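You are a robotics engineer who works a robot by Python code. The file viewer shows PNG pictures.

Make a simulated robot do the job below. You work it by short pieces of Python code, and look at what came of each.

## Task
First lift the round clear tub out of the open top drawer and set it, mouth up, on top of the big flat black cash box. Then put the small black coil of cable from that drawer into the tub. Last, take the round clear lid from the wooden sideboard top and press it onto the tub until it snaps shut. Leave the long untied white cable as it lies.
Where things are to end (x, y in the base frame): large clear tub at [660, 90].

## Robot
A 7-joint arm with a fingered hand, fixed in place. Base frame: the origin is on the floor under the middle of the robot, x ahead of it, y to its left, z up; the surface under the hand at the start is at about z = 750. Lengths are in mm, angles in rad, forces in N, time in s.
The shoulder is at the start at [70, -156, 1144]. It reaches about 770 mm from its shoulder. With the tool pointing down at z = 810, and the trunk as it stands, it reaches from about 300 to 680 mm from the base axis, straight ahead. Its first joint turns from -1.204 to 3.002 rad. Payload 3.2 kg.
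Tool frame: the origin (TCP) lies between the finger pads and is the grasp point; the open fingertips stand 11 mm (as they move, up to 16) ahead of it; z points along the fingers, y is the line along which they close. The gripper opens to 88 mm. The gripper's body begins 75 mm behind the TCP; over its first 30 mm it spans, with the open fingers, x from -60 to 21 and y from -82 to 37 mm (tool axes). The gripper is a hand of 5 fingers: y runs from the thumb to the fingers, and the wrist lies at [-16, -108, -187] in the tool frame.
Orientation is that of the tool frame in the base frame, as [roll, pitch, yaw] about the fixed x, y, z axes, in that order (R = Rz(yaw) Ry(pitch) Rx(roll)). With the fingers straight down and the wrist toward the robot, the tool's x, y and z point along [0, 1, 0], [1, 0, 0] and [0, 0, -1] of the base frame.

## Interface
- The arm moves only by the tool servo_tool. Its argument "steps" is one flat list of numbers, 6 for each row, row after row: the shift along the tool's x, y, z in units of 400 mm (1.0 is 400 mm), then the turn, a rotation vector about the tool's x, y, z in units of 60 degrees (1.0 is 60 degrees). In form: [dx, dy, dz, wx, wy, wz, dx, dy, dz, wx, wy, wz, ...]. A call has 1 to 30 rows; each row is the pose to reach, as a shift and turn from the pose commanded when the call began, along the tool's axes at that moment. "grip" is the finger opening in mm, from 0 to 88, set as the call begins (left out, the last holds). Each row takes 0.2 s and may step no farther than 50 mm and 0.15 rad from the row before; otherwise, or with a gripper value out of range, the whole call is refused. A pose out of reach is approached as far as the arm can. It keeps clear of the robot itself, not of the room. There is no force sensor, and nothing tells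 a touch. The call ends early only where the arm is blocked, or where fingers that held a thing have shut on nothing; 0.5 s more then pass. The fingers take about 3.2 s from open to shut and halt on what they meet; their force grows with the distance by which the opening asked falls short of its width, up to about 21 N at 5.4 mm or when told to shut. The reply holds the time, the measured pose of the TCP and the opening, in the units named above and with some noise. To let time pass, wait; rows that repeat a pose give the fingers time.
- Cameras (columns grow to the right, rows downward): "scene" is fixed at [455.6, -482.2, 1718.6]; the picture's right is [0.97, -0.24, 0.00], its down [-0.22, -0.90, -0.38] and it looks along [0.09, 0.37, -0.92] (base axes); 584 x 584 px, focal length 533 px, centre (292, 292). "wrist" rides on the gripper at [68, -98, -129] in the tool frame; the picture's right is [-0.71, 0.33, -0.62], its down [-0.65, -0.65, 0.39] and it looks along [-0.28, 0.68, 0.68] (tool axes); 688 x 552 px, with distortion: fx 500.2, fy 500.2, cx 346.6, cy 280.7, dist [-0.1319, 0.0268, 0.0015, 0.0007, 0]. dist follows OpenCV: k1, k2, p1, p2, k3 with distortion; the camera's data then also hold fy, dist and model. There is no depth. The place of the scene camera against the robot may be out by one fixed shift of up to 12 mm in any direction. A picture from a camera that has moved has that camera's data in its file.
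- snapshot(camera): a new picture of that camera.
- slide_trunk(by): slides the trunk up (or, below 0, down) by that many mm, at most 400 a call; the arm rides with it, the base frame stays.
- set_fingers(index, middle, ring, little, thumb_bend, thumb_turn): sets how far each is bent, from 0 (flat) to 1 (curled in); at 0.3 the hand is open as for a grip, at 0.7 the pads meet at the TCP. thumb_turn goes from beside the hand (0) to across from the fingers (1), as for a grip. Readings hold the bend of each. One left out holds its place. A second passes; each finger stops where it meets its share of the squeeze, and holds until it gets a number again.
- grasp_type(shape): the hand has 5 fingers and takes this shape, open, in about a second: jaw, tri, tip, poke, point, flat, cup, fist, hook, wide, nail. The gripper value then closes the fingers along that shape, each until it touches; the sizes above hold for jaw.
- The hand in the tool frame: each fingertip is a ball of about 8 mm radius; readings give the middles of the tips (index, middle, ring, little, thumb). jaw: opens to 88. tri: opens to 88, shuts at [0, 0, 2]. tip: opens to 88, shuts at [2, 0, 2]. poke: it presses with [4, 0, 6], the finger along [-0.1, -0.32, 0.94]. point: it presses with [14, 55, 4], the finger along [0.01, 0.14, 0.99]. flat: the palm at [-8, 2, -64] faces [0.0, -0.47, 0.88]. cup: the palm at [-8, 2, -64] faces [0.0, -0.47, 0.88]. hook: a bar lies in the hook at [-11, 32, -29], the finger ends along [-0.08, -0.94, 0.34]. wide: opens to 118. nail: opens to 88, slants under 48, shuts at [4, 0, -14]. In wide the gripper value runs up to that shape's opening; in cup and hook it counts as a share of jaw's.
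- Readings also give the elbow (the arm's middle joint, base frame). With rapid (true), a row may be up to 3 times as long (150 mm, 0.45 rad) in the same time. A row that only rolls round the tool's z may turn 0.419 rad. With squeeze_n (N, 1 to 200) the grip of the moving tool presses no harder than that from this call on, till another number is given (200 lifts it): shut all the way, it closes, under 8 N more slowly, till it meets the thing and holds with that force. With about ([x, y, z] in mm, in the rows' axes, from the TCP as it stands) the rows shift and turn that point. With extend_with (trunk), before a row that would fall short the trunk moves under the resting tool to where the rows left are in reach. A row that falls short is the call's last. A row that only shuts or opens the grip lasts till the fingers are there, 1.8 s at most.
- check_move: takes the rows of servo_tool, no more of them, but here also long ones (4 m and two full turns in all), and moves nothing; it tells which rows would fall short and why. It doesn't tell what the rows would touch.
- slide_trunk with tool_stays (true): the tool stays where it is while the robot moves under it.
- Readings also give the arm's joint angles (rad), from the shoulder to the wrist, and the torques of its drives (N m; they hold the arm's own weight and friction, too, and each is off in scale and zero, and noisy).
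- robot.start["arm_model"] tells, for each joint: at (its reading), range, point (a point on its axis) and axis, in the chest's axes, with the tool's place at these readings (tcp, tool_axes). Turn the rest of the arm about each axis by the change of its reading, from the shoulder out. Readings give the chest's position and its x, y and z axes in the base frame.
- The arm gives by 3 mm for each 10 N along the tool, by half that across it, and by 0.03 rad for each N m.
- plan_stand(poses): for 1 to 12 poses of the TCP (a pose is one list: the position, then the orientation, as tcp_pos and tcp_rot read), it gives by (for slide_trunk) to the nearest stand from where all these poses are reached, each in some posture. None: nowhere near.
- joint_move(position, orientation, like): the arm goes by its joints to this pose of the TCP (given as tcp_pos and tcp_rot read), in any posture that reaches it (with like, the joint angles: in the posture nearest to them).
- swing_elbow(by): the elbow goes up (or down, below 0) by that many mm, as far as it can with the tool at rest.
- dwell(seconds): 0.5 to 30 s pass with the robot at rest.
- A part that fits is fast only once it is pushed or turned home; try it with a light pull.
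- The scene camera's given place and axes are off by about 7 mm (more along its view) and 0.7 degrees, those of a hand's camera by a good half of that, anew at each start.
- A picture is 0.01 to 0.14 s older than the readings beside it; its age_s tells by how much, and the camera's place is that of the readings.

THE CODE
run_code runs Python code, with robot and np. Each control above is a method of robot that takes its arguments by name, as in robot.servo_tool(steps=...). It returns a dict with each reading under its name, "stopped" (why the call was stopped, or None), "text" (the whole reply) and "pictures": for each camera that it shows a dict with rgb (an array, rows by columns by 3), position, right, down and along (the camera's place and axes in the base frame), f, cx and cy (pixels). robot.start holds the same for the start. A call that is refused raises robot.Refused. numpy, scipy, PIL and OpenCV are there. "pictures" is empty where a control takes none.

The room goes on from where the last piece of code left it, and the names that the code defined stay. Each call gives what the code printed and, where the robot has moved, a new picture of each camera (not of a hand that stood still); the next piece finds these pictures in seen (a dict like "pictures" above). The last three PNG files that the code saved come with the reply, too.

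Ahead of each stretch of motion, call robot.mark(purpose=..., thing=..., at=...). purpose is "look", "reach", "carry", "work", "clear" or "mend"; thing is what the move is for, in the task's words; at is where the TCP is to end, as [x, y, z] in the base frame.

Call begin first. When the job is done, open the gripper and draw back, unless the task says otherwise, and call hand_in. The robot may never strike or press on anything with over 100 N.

Request:
begin()

```text
The code runs in /workdir/runs/start0.
clock: 0.0
tcp_pos: [539.2, 72.6, 1107.1]
tcp_rot: [-3.14, -0.002, 1.57]
opening: 88.1
shape: jaw
bend: [0.3, 0.3, 0.3, 0.3, 0.3, 0.98]
fingertips: [[8.8, 50.7, -0.2], [-9.7, 52.1, 2.6], [-28.4, 51.3, -1.0], [-45.7, 46.6, -19.6], [0.7, -52.8, 2.0]]
joint angles: [2.491, 0.155, 0.929, 1.491, 1.944, 1.025, -2.004]
joint torques: [11.82, 2.57, 3.46, -5.55, -0.6, -0.39, 0.08]
elbow: [233.1, -172.3, 1331.9]
trunk travel left (down, up): [-769.0, 71.0]
chest position: [0.8, -0.7, 1143.9]
chest axes: [[1.0, 0.0, -0.0008], [0.0, 1.0, 0.0005], [0.0008, -0.0005, 1.0]]
at 0 s; pictures: scene, wrist
```

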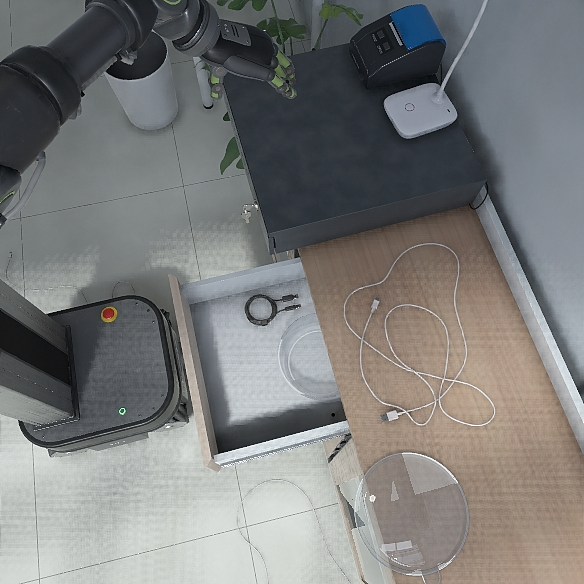

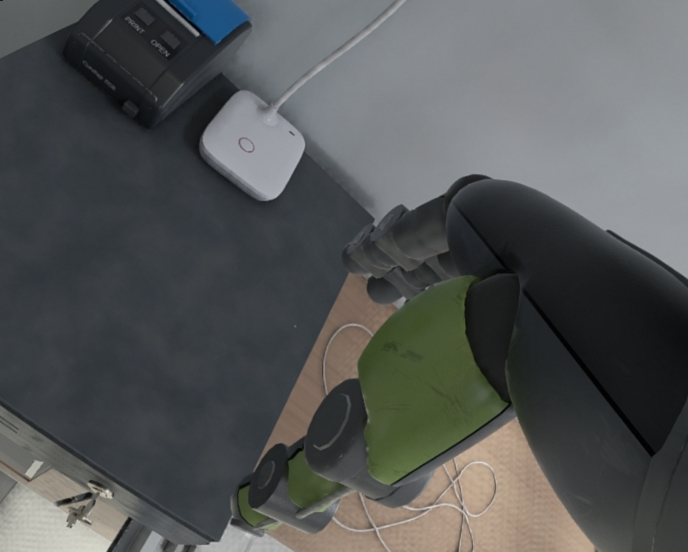

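```python
import cv2, json
from PIL import Image
s=robot.start
print(s.keys())
for k,v in s.items():
    if k not in('pictures',): print(k, v)
for c,p in s['pictures'].items():
    print(c,{k:(v if k!='rgb' else v.shape) for k,v in p.items()})
im=s['pictures']['scene']['rgb']
def crop(im,x0,y0,x1,y1,sc,name):
    c=cv2.resize(np.ascontiguousarray(im[y0:y1,x0:x1]),None,fx=sc,fy=sc,interpolation=cv2.INTER_CUBIC)
    Image.fromarray(c).save(name)
crop(im,160,230,400,480,4,'a.png')
crop(im,320,420,500,584,5,'b.png')
crop(im,0,0,584,584,2,'c.png')
```

```text
dict_keys(['stopped', 'text', 'clock', 'tcp_pos', 'tcp_rot', 'opening', 'shape', 'bend', 'fingertips', 'joint angles', 'joint torques', 'elbow', 'trunk travel left (down, up)', 'chest position', 'chest axes', 'pictures', 'arm_model'])
stopped None
text clock: 0.0
tcp_pos: [539.2, 72.6, 1107.1]
tcp_rot: [-3.14, -0.002, 1.57]
opening: 88.1
shape: jaw
bend: [0.3, 0.3, 0.3, 0.3, 0.3, 0.98]
fingertips: [[8.8, 50.7, -0.2], [-9.7, 52.1, 2.6], [-28.4, 51.3, -1.0], [-45.7, 46.6, -19.6], [0.7, -52.8, 2.0]]
joint angles: [2.491, 0.155, 0.929, 1.491, 1.944, 1.025, -2.004]
joint torques: [11.82, 2.57, 3.46, -5.55, -0.6, -0.39, 0.08]
elbow: [233.1, -172.3, 1331.9]
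trunk travel left (down, up): [-769.0, 71.0]
chest position: [0.8, -0.7, 1143.9]
chest axes: [[1.0, 0.0, -0.0008], [0.0, 1.0, 0.0005], [0.0008, -0.0005, 1.0]]
clock 0.0
tcp_pos [539.2, 72.6, 1107.1]
tcp_rot [-3.14, -0.002, 1.57]
opening 88.1
shape jaw
bend [0.3, 0.3, 0.3, 0.3, 0.3, 0.98]
fingertips [[8.8, 50.7, -0.2], [-9.7, 52.1, 2.6], [-28.4, 51.3, -1.0], [-45.7, 46.6, -19.6], [0.7, -52.8, 2.0]]
joint angles [2.491, 0.155, 0.929, 1.491, 1.944, 1.025, -2.004]
joint torques [11.82, 2.57, 3.46, -5.55, -0.6, -0.39, 0.08]
elbow [233.1, -172.3, 1331.9]
trunk travel left (down, up) [-769.0, 71.0]
chest position [0.8, -0.7, 1143.9]
chest axes [[1.0, 0.0, -0.0008], [0.0, 1.0, 0.0005], [0.0008, -0.0005, 1.0]]
arm_model {'at': [2.49111, 0.15551, 0.92904, 1.48964, 1.9436, 1.02398, -2.00311], 'range': [[-1.15192, 2.96706], [-0.40143, 2.56563], [-2.56563, 2.56563], [0.03491, 2.51327], [-2.86234, 2.86234], [-2.00713, 2.00713], [-3.00197, 3.00197]], 'point': [[69.1, -89.5, 0.4], [69.1, -155.1, 0.4], [113.6, -166.7, 59.0], [233.1, -171.3, 188.5], [306.5, -102.3, 191.8], [429.6, 57.4, 150.9], [462.7, 57.4, 107.0]], 'axis': [[0.0, -1.0, 0.0005], [0.7962, -0.0003, -0.605], [0.5977, -0.1545, 0.7867], [-0.5818, 0.5916, 0.5582], [0.5983, 0.7762, -0.199], [-0.725, 0.4186, -0.5469], [0.6025, 0.0009, -0.7981]], 'slides': [False, False, False, False, False, False, False], 'tcp': [537.5, 73.7, -35.8], 'tool_axes': [[-0.0008, 1.0, 0.0004], [1.0, 0.0008, 0.0008], [0.0008, 0.0004, -1.0]]}
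scene {'position': array([ 455.6, -482.2, 1718.6]), 'right': array([ 0.9714, -0.2373,  0.    ]), 'down': array([-0.2193, -0.898 , -0.3815]), 'along': array([ 0.0905,  0.3706, -0.9244]), 'f': 532.8, 'cx': 292.0, 'cy': 292.0, 'age_s': 0.038, 'rgb': (584, 584, 3)}
wrist {'position': array([ 443.6,  139.9, 1237.4]), 'right': array([ 0.3329, -0.7087,  0.6221]), 'down': array([-0.6534, -0.649 , -0.3896]), 'along': array([ 0.6798, -0.2767, -0.6792]), 'f': 500.2, 'cx': 346.6, 'cy': 280.7, 'fy': 500.2, 'dist': array([-0.1319,  0.0268,  0.0015,  0.0007,  0.    ]), 'model': 'radial', 'age_s': 0.014, 'rgb': (552, 688, 3)}
at 0 s; pictures: a.png, b.png, c.png
```

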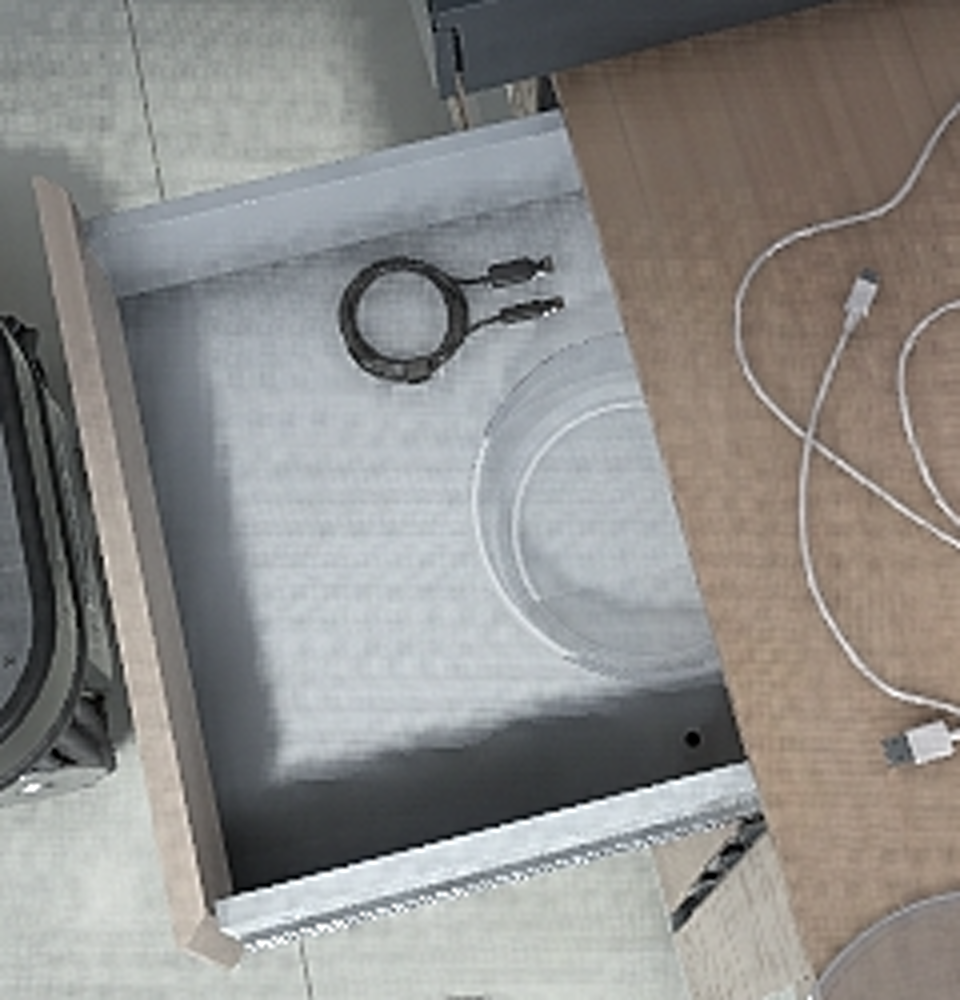

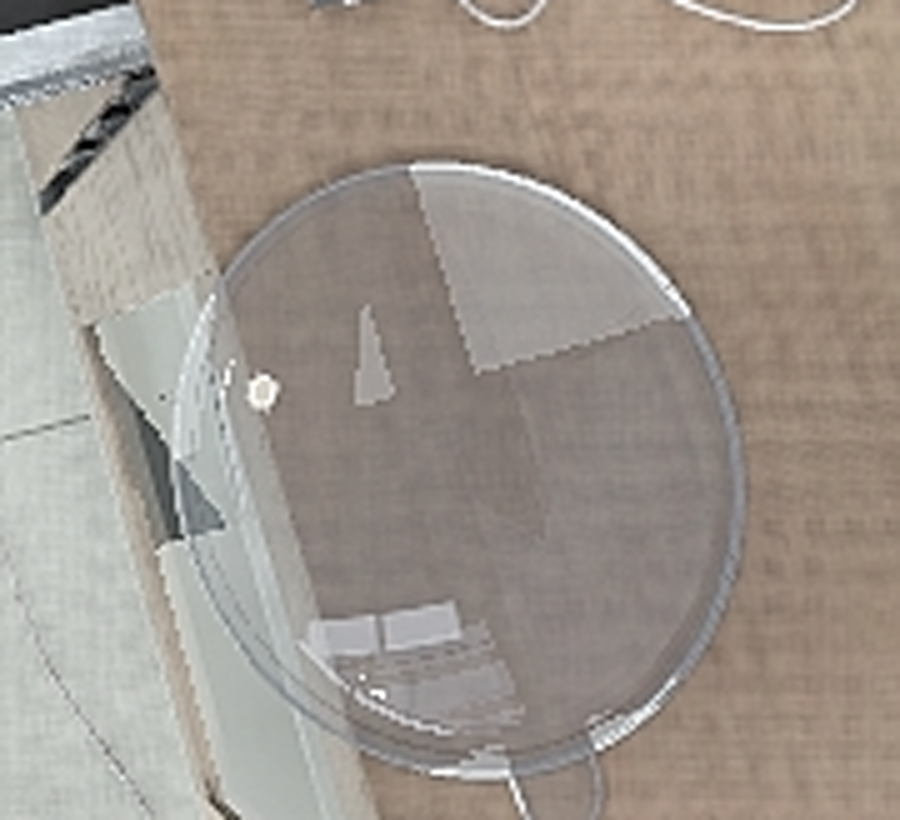

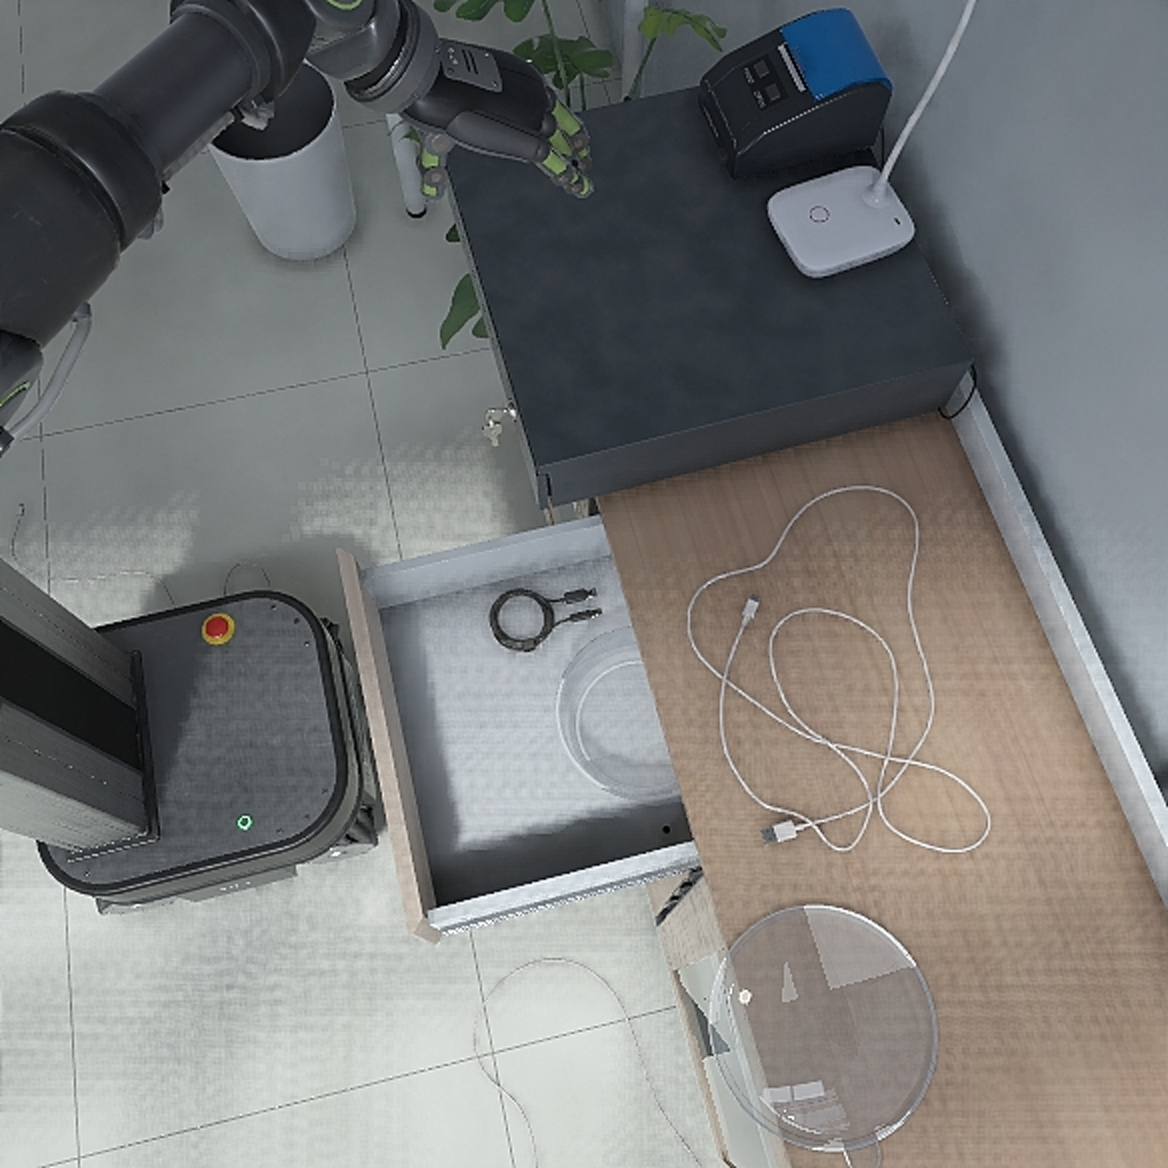

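```python
from scipy.spatial.transform import Rotation as Rot
from scipy.optimize import least_squares
np.set_printoptions(precision=3,suppress=True,linewidth=150)
def KD(p):
    K=np.array([[p['f'],0,p['cx']],[0,p.get('fy',p['f']),p['cy']],[0,0,1.]])
    D=np.array(p.get('dist',np.zeros(5)),float)
    return K,D
def RC(p): return np.array([p['right'],p['down'],p['along']],float)
def ray(p,u,v):
    K,D=KD(p)
    n=cv2.undistortPointsIter(np.array([[[u,v]]],float),K,D,None,None,(3,100,1e-9))[0,0]
    d=RC(p).T@np.array([n[0],n[1],1.]); return np.array(p['position'],float),d/np.linalg.norm(d)
def onz(p,u,v,z):
    o,d=ray(p,u,v); return o+d*(z-o[2])/d[2]
def proj(p,P):
    K,D=KD(p); P=np.atleast_2d(np.array(P,float))
    Pc=(P-p['position'])@RC(p).T
    uv,_=cv2.projectPoints(Pc,np.zeros(3),np.zeros(3),K,D); return uv[:,0]
def tri(*obs):
    A=np.zeros((3,3));b=np.zeros(3);rs=[]
    for p,u,v in obs:
        o,d=ray(p,u,v);M=np.eye(3)-np.outer(d,d);A+=M;b+=M@o;rs.append((o,M))
    X=np.linalg.solve(A,b); return X,[round(float(np.linalg.norm(M@(X-o))),1) for o,M in rs]
def zoom(im,x0,y0,x1,y1,sc,name,grid=20,pts=None,gain=None):
    c=cv2.resize(np.ascontiguousarray(im[y0:y1,x0:x1]),None,fx=sc,fy=sc,interpolation=cv2.INTER_CUBIC)
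    if gain is not None:
        c=np.clip((c.astype(float)-gain[0])*255/(gain[1]-gain[0]),0,255)
    c=np.ascontiguousarray(np.clip(c,0,255).astype(np.uint8))
    if grid:
        for x in range((x0//grid+1)*grid,x1,grid):
            X=int((x-x0+.5)*sc); cv2.line(c,(X,0),(X,8),(255,255,0),1); cv2.putText(c,str(x),(X-12,20),0,0.4,(255,255,0),1)
        for y in range((y0//grid+1)*grid,y1,grid):
            Y=int((y-y0+.5)*sc); cv2.line(c,(0,Y),(8,Y),(255,255,0),1); cv2.putText(c,str(y),(10,Y+4),0,0.4,(255,255,0),1)
    if pts is not None:
        cols=[(255,0,0),(0,255,0),(0,80,255),(255,0,255),(0,255,255),(255,160,0)]
        for i,P in enumerate(pts):
            for u,v in P:
                if abs(u)<5000 and abs(v)<5000: cv2.circle(c,(int((u-x0+.5)*sc),int((v-y0+.5)*sc)),1,cols[i%6],-1)
    Image.fromarray(c).save(name)
def avg(cam,n=8):
    ims=[]
    for i in range(n):
        p=robot.snapshot(camera=cam)['pictures'][cam]; ims.append(p['rgb'].astype(np.float32))
    p=dict(p); p['rgb']=np.mean(ims,0); return p
S0=avg('scene',6); W0=avg('wrist',4)
zoom(S0['rgb'],220,60,520,280,4,'a.png')
zoom(W0['rgb'],0,0,420,552,2,'b.png',grid=40,gain=(0,200))
zoom(S0['rgb'],230,260,370,440,6,'c.png',gain=(80,230))
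```

```text
at 0 s; pictures: a.png, b.png, c.png
```

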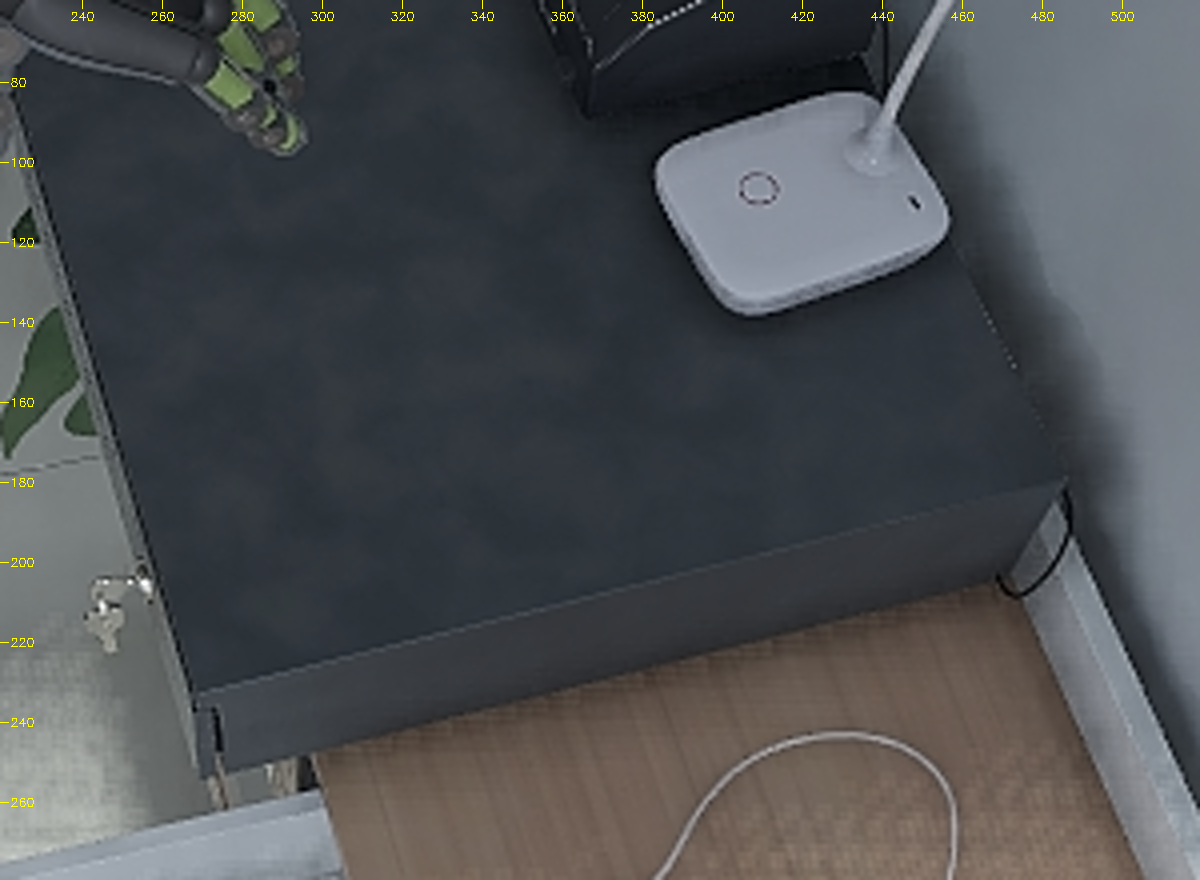

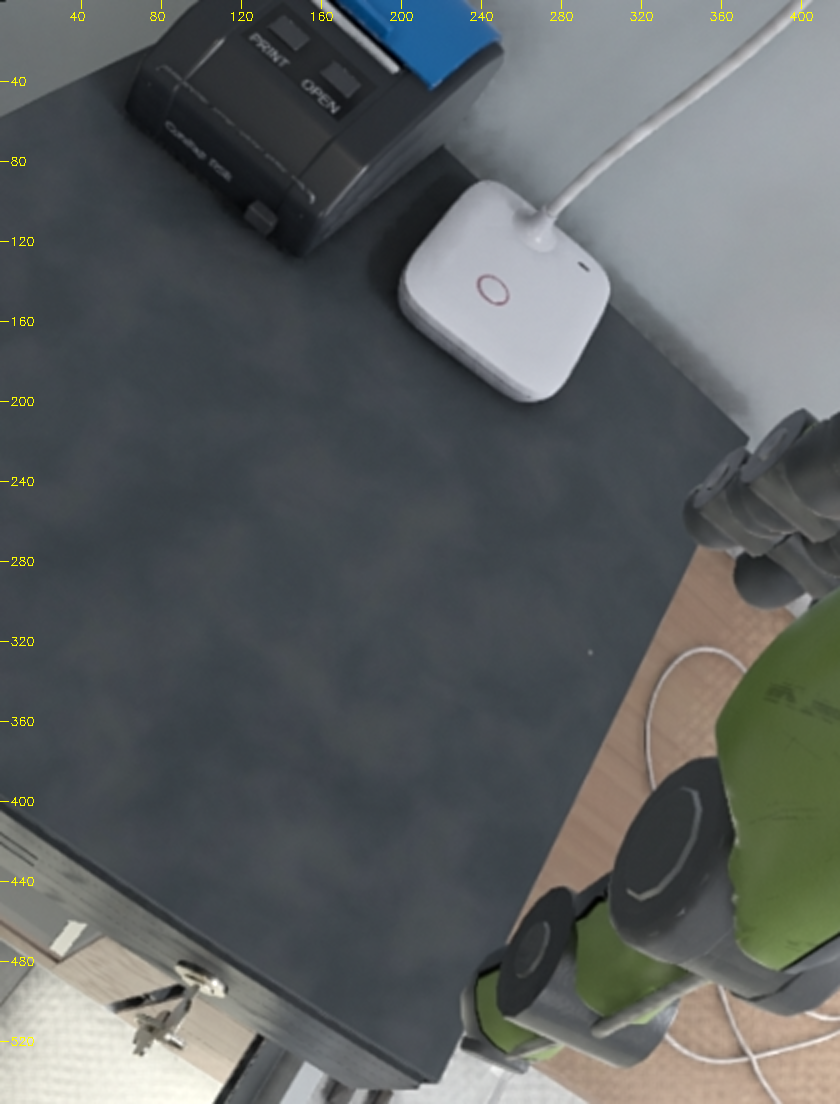

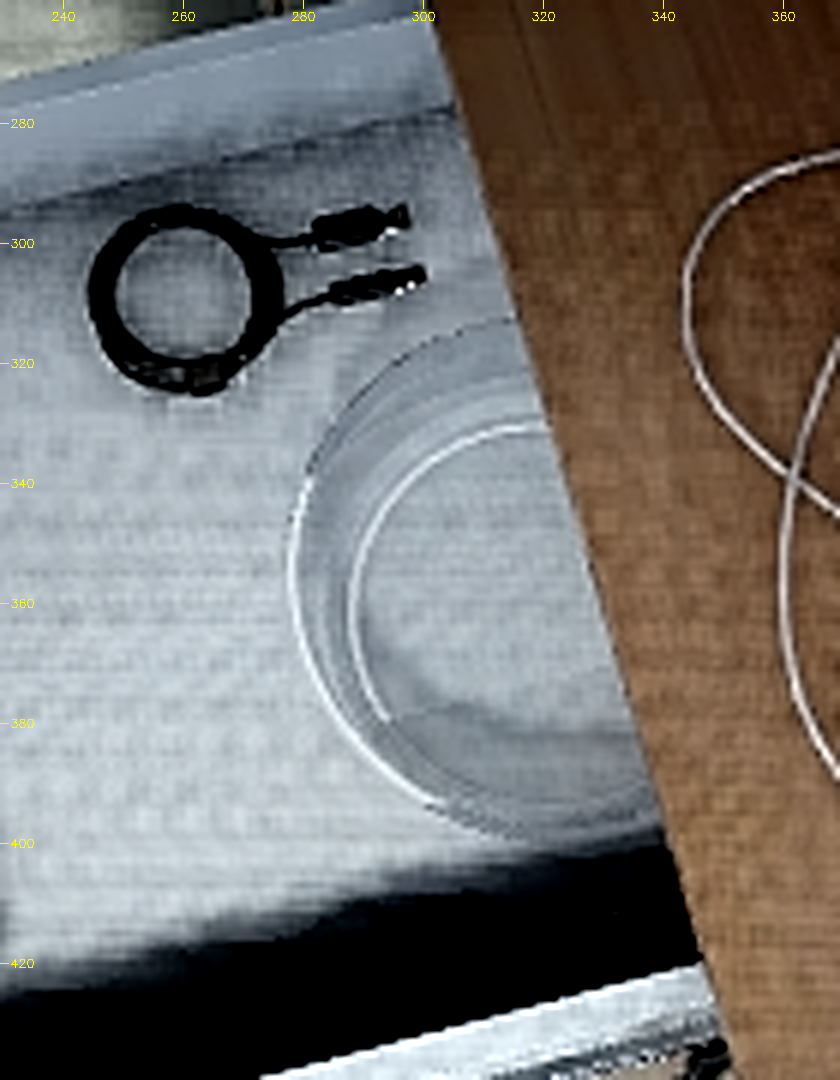

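```python
print('btn',tri((S0,409.3,106.6),(W0,246,144.5)))
print('usb',tri((S0,448.2,110.2),(W0,291.5,132.5)))
print('back corner',tri((S0,486,180),(W0,374,218.5)))
print('front corner',tri((S0,268,233),(W0,219,541)))
print('lock',tri((S0,255.5,205),(W0,100,489)))
for z in (700,750,800,850):
    print(z,'box bottom',onz(S0,470,204.5,z),onz(S0,298,248,z),onz(S0,270,254,z),'top',onz(S0,486,180,z),onz(S0,268,233,z))
zoom(W0['rgb'],300,300,560,552,4,'b.png',grid=20)
zoom(S0['rgb'],330,230,520,440,5,'a.png',grid=20)
```

```text
btn (array([845.927, 168.04 , 892.184]), [8.1, 8.1])
usb (array([917.698, 142.991, 889.659]), [8.5, 8.5])
back corner (array([947.277,  -7.005, 859.909]), [7.2, 7.2])
front corner (array([525.717, -15.919, 863.503]), [1.3, 1.3])
lock (array([519.082,  72.038, 823.536]), [1.5, 1.5])
700 box bottom [988.742  36.466 700.   ] [591.98   22.126 700.   ] [530.566  22.388 700.   ] top [1047.185   88.469  700.   ] [537.614  72.886 700.   ]
750 box bottom [962.571  11.006 750.   ] [585.286  -2.63  750.   ] [526.886  -2.381 750.   ] top [1018.146   60.457  750.   ] [533.588  45.638 750.   ]
800 box bottom [936.401 -14.454 800.   ] [578.591 -27.386 800.   ] [523.206 -27.15  800.   ] top [989.107  32.444 800.   ] [529.562  18.391 800.   ]
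850 box bottom [910.231 -39.913 850.   ] [571.897 -52.142 850.   ] [519.526 -51.918 850.   ] top [960.068   4.432 850.   ] [525.536  -8.857 850.   ]
at 0 s; pictures: b.png, a.png
```

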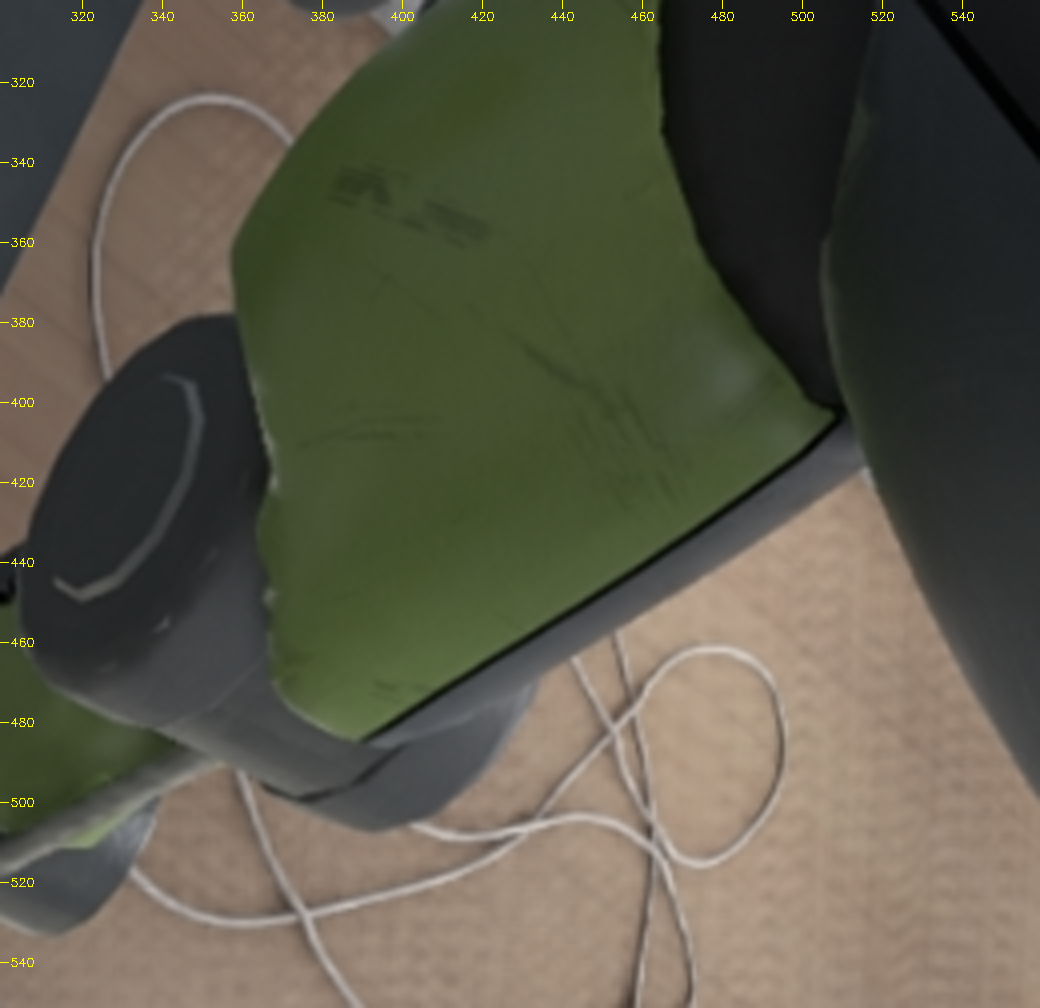

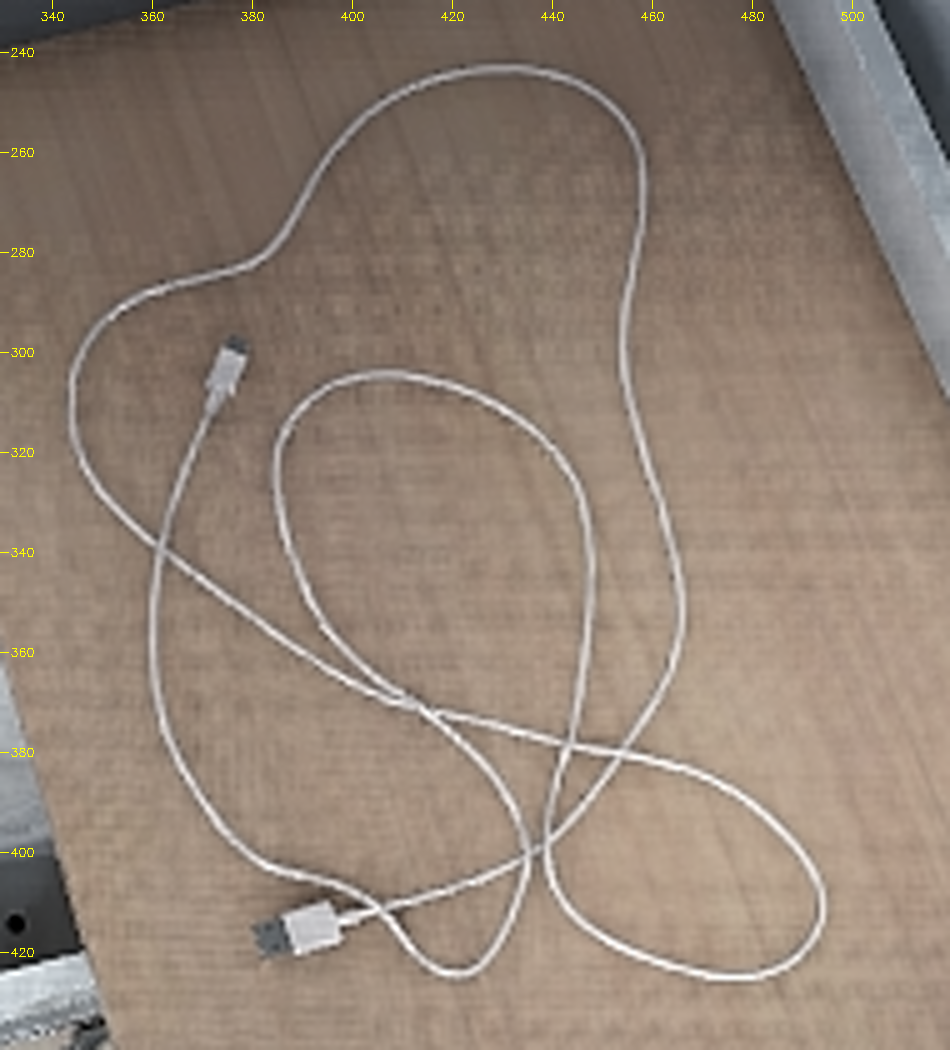

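```python
def pose(r): return np.array(r['tcp_pos'],float),Rot.from_euler('xyz',r['tcp_rot']).as_matrix()
P0,R0=pose(robot.start)
for a,b in [((361.7,339.5),(376,528)),((413,370.5),(431.5,506.5)),((443.3,378.7),(452.7,482)),((454,380.2),(457.7,477)),((435.3,400.3),(463.5,512.5))]:
    print(tri((S0,*a),(W0,*b)))
tips=P0+np.array(robot.start['fingertips'])@R0.T
print(proj(S0,tips),proj(W0,tips))
zoom(S0['rgb'],190,30,320,120,8,'a.png',grid=10,pts=[proj(S0,tips)],gain=(0,180))
zoom(W0['rgb'],200,180,460,552,3,'b.png',grid=20,pts=[proj(W0,tips)],gain=(0,180))
```

```text
(array([ 650.82 , -224.789,  766.329]), [1.5, 1.5])
(array([ 722.883, -303.769,  762.649]), [4.5, 4.5])
(array([ 772.538, -331.107,  762.699]), [3.4, 3.4])
(array([ 787.84 , -339.161,  762.27 ]), [6.1, 6.1])
(array([ 744.941, -364.691,  762.043]), [3.9, 3.9])
[[289.786  87.126]
 [293.678  97.898]
 [296.223 106.088]
 [296.047 106.891]
 [222.    105.44 ]] [[369.188 263.815]
 [396.13  293.23 ]
 [430.84  319.313]
 [488.925 338.34 ]
 [273.151 516.448]]
at 0 s; pictures: a.png, b.png
```

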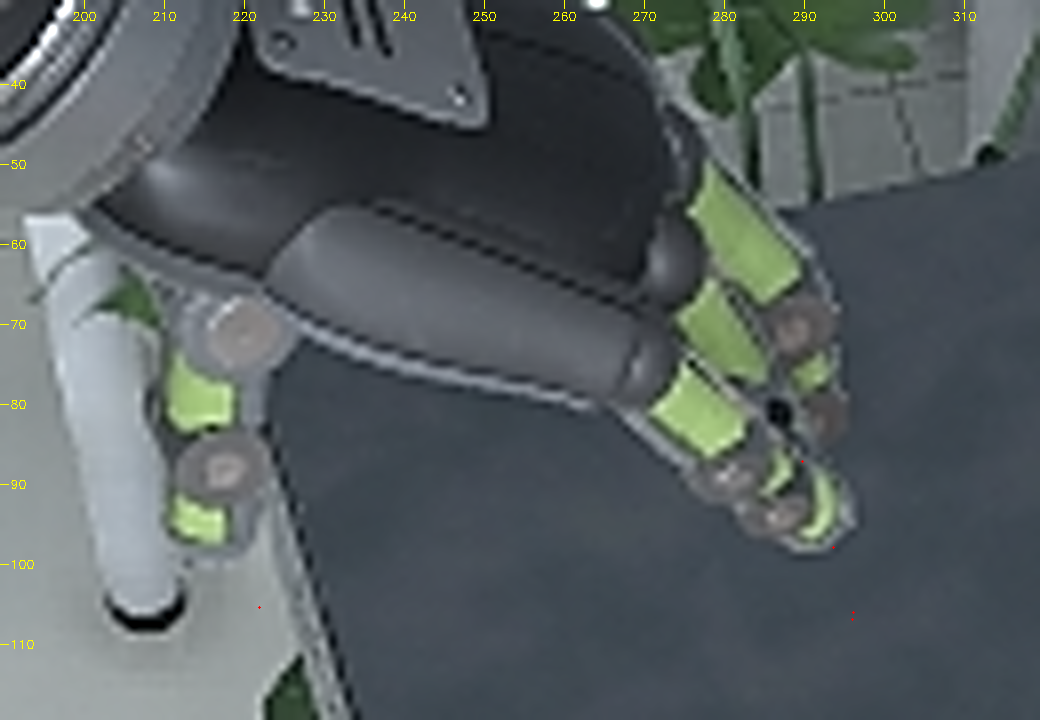

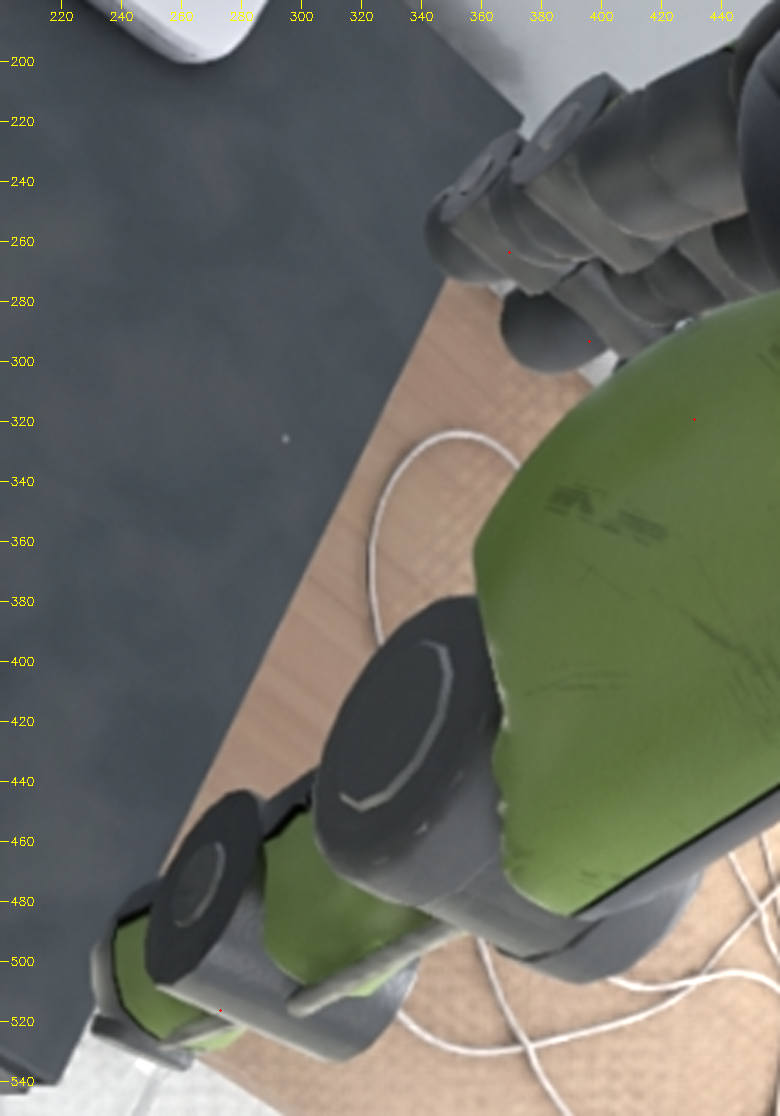

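```python
W0['tp']=(P0,R0)
def corr(p,c=None):
    c=CAL if c is None else c
    q=dict(p); R=RC(p)
    if 'dist' in p:
        dR=Rot.from_rotvec(c[9:12]).as_matrix(); q['position']=np.array(p['position'])+R.T@c[6:9]
    else:
        dR=Rot.from_rotvec(c[3:6]).as_matrix(); q['position']=np.array(p['position'])+c[0:3]
    R2=dR@R; q['right'],q['down'],q['along']=R2
    return q
known=[(S0,tips[4],(216.5,93.5),1.0),(S0,tips[3],(290.5,93),1.2),(W0,tips[0],(357.5,256.5),2),(W0,tips[1],(383.5,287),1.5),(W0,tips[4],(257,503),5)]
feat={'btn':[(S0,409.3,106.6),(W0,246,144.5)],'usb':[(S0,448.2,110.2),(W0,291.5,132.5)],
'box_b':[(S0,486,180),(W0,374,218.5)],'box_f':[(S0,268,233),(W0,219,541)],'lock':[(S0,255.5,205),(W0,100,489)],
'cA':[(S0,361.7,339.5),(W0,376,528)],'cB':[(S0,413,370.5),(W0,431.5,506.5)],'cC':[(S0,443.3,378.7),(W0,452.7,482)],'cD':[(S0,454,380.2),(W0,457.7,477)],'cE':[(S0,435.3,400.3),(W0,463.5,512.5)]}
samez=[['cA','cB','cC','cD','cE'],['box_b','box_f']]
CAL=np.zeros(12)
def BA(verbose=True):
    global CAL,PT
    names=list(feat)
    x0=np.concatenate([CAL]+[tri(*[(corr(p),u,v) for p,u,v in feat[n]])[0] for n in names])
    sig=np.array([8,8,10,.008,.008,.008,3,3,3,.005,.005,.005])
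    def res(x):
        c=x[:12];r=[c/sig];X={n:x[12+3*i:15+3*i] for i,n in enumerate(names)}
        cache={}
        def cc(p):
            if id(p) not in cache: cache[id(p)]=corr(p,c)
            return cache[id(p)]
        for p,P,uv,s in known: r.append((proj(cc(p),P)[0]-uv)/s)
        for n in names:
            for p,u,v in feat[n]: r.append((proj(cc(p),X[n])[0]-(u,v))/(1.2 if 'dist' in p else .6))
        for g in samez:
            z=np.array([X[n][2] for n in g]); r.append((z-z.mean())/1.0)
        return np.concatenate(r)
    o=least_squares(res,x0,loss='soft_l1',x_scale=np.concatenate([sig,np.ones(3*len(names))*5]))
    CAL=o.x[:12]; PT={n:o.x[12+3*i:15+3*i] for i,n in enumerate(names)}
    if verbose:
        print('cost',o.cost,'CAL',CAL)
        for n in names: print(n,PT[n],[np.round(proj(corr(p),PT[n])[0]-(u,v),1).tolist() for p,u,v in feat[n]])
        print([np.round(proj(corr(p),P)[0]-uv,1).tolist() for p,P,uv,s in known])
BA()
Sc=corr(S0)
zt=PT['cA'][2]-3
print('edge',[onz(Sc,u,v,zt) for u,v in [(298.3,248),(321,330),(346.5,420),(352,438),(395,583)]])
print('box bottom',onz(Sc,470,204.5,zt),onz(Sc,270,254,zt))
for z in (730,710,690):
    print(z,'front',onz(Sc,168.5,275,z),onz(Sc,177,278,z),onz(Sc,204,466,z),onz(Sc,211.5,457,z),'walls',onz(Sc,181,286,z),onz(Sc,300,258,z),onz(Sc,215,455,z),onz(Sc,347,420,z))
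for z in (650,630,610):
    print(z,'floor',onz(Sc,190,305,z),onz(Sc,305,277,z),'coil',onz(Sc,260.5,309.5,z))
zoom(S0['rgb'],160,250,370,480,5,'a.png',grid=10)
```

```text
cost 7.625892503459411 CAL [  0.417  -4.829 -15.145   0.005  -0.003  -0.011   4.5     2.887  -3.074  -0.001  -0.002   0.002]
btn [857.677 160.671 875.688] [[-0.1, 0.2], [0.1, -0.5]]
usb [928.541 133.986 875.43 ] [[-0.0, 0.0], [0.0, -0.0]]
box_b [953.885 -19.756 849.818] [[0.1, -0.3], [0.1, 0.7]]
box_f [528.706 -28.075 850.083] [[0.4, -0.0], [-0.4, 0.4]]
lock [522.934  63.179 803.843] [[0.1, -0.1], [-0.1, 0.2]]
cA [ 652.033 -238.531  759.331] [[0.2, -0.0], [-0.5, 0.4]]
cB [ 723.448 -317.225  759.07 ] [[-0.3, 0.1], [0.6, -1.1]]
cC [ 772.14  -344.702  759.135] [[0.2, -0.1], [-0.1, 0.7]]
cD [ 788.674 -352.368  759.103] [[-0.3, 0.2], [0.6, -2.0]]
cE [ 744.373 -377.823  759.208] [[-0.0, 0.0], [-0.1, -0.1]]
[[-0.9, -0.4], [0.5, 0.5], [-0.4, 1.0], [0.5, -0.2], [0.7, -0.9]]
edge [array([586.364, -25.298, 756.331]), array([ 584.178, -201.123,  756.331]), array([ 583.057, -371.252,  756.331]), array([ 583.518, -402.924,  756.331]), array([ 584.869, -631.547,  756.331])]
box bottom [953.434 -16.542 756.331] [528.845 -24.186 756.331]
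730 front [323.48   -6.183 730.   ] [338.828 -16.886 730.   ] [ 323.757 -381.885  730.   ] [ 339.313 -370.364  730.   ] walls [343.572 -35.97  730.   ] [587.604 -35.205 730.   ] [ 345.912 -368.585  730.   ] [ 587.458 -368.257  730.   ]
710 front [320.757   3.696 710.   ] [336.421  -7.226 710.   ] [ 321.04  -379.725  710.   ] [ 336.916 -367.968  710.   ] walls [341.262 -26.703 710.   ] [590.307 -25.923 710.   ] [ 343.65  -366.152  710.   ] [ 590.159 -365.817  710.   ]
690 front [318.034  13.575 690.   ] [334.013   2.433 690.   ] [ 318.322 -377.565  690.   ] [ 334.518 -365.571  690.   ] walls [338.952 -17.436 690.   ] [593.011 -16.64  690.   ] [ 341.388 -363.718  690.   ] [ 592.859 -363.377  690.   ]
650 floor [345.251 -46.687 650.   ] [597.326 -44.743 650.   ] coil [487.301 -93.657 650.   ]
630 floor [343.148 -38.327 630.   ] [600.009 -36.346 630.   ] coil [487.895 -86.189 630.   ]
610 floor [341.045 -29.968 610.   ] [602.691 -27.949 610.   ] coil [488.489 -78.721 610.   ]
at 0 s; pictures: a.png
```

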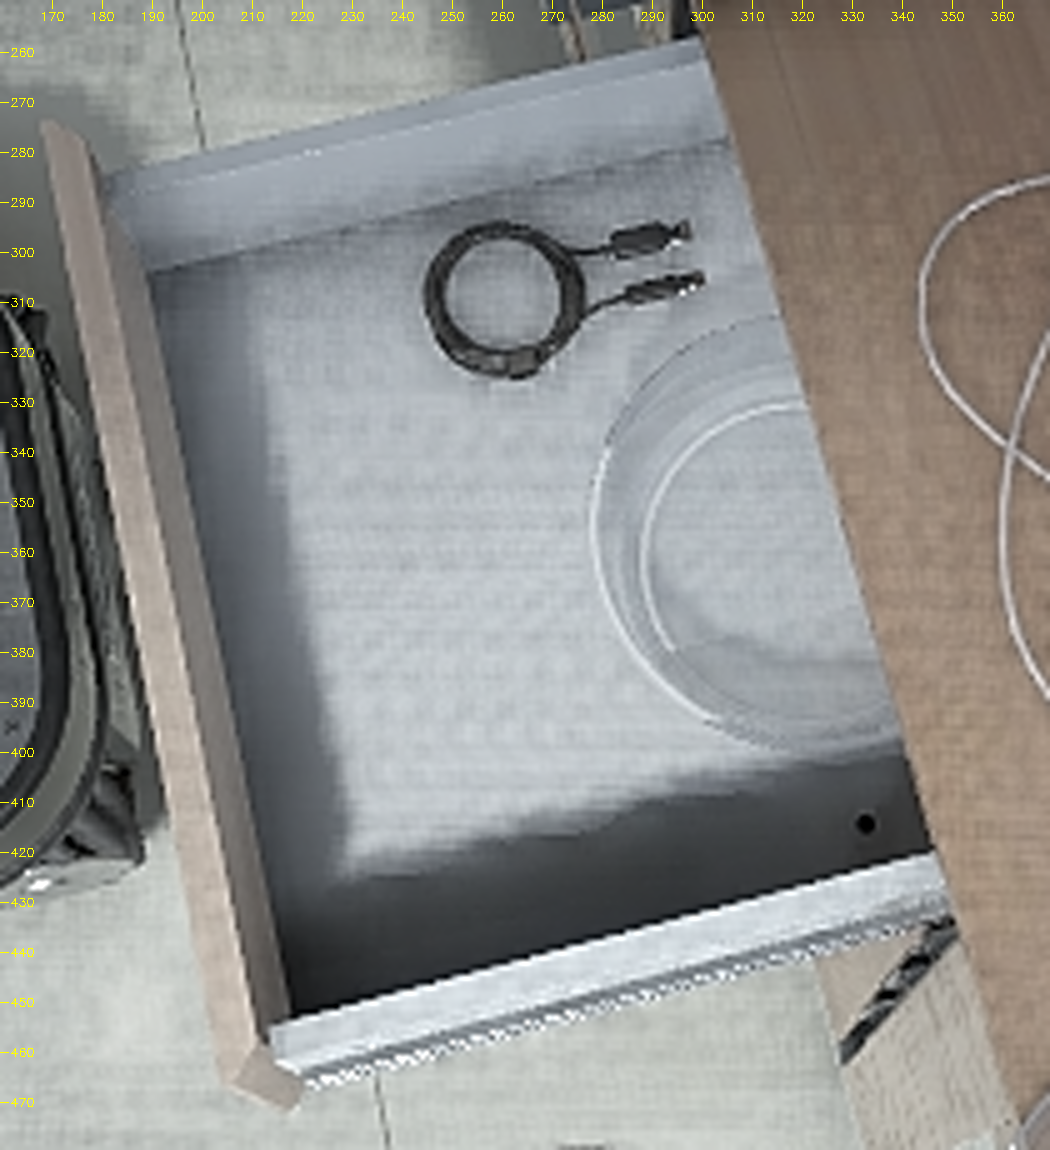

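```python
def fitc(P):
    P=np.array(P)[:,:2]; A=np.c_[2*P,np.ones(len(P))]; s=np.linalg.lstsq(A,(P**2).sum(1),rcond=None)[0]
    r=np.sqrt(s[2]+s[0]**2+s[1]**2); return s[:2],r,np.std(np.linalg.norm(P-s[:2],axis=1))
def zp(L,x0,y0,sc): return [(x0+x/sc-.5,y0+y/sc-.5) for x,y in L]
rimS=zp([(510,320),(440,340),(390,367),(340,415),(305,480),(291,560),(300,640),(335,720),(385,775),(440,808)],230,260,6)
botS=zp([(545,427),(480,435),(420,465),(375,520),(354,600),(363,670),(388,718)],230,260,6)
lidS=zp([(420,162),(540,183),(640,250),(692,318),(738,420),(747,510),(722,620),(660,705),(560,768),(470,779),(350,750),(250,670),(190,560),(171,460),(190,340),(240,255),(320,190)],320,420,5)
for z in (670,690,710): print(z,fitc([onz(Sc,u,v,z) for u,v in rimS]))
for z in (620,630,640): print(z,fitc([onz(Sc,u,v,z) for u,v in botS]))
for z in (755,765): print(z,fitc([onz(Sc,u,v,z) for u,v in lidS]))
def circ(c,r,z,n=90):
    a=np.linspace(0,2*np.pi,n,endpoint=False); return np.c_[c[0]+r*np.cos(a),c[1]+r*np.sin(a),np.full(n,z)]
S0b=avg('scene',16)
zoom(S0b['rgb'],340,440,484,584,8,'a.png',grid=10,gain=(80,230))
zoom(S0b['rgb'],235,280,315,340,14,'b.png',grid=10,gain=(0,200))
zoom(S0b['rgb'],265,300,355,410,10,'c.png',grid=10,gain=(130,230))
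```

```text
670 (array([ 584.758, -224.57 ]), np.float64(89.39832032226087), np.float64(0.4897717304432609))
690 (array([ 582.267, -229.649]), np.float64(87.66823419319455), np.float64(0.4802933948973916))
710 (array([ 579.775, -234.729]), np.float64(85.93814806412797), np.float64(0.47081505935154744))
620 (array([ 582.166, -224.007]), np.float64(65.94022920351541), np.float64(0.3553362303054299))
630 (array([ 581.001, -226.435]), np.float64(65.33161859622525), np.float64(0.3520565723252866))
640 (array([ 579.837, -228.863]), np.float64(64.72300798892766), np.float64(0.3487769143451971))
755 (array([ 643.623, -539.348]), np.float64(94.05054851028314), np.float64(0.5224356827250621))
765 (array([ 641.645, -538.796]), np.float64(93.05893020034758), np.float64(0.5169274023699033))
at 0 s; pictures: a.png, b.png, c.png
```

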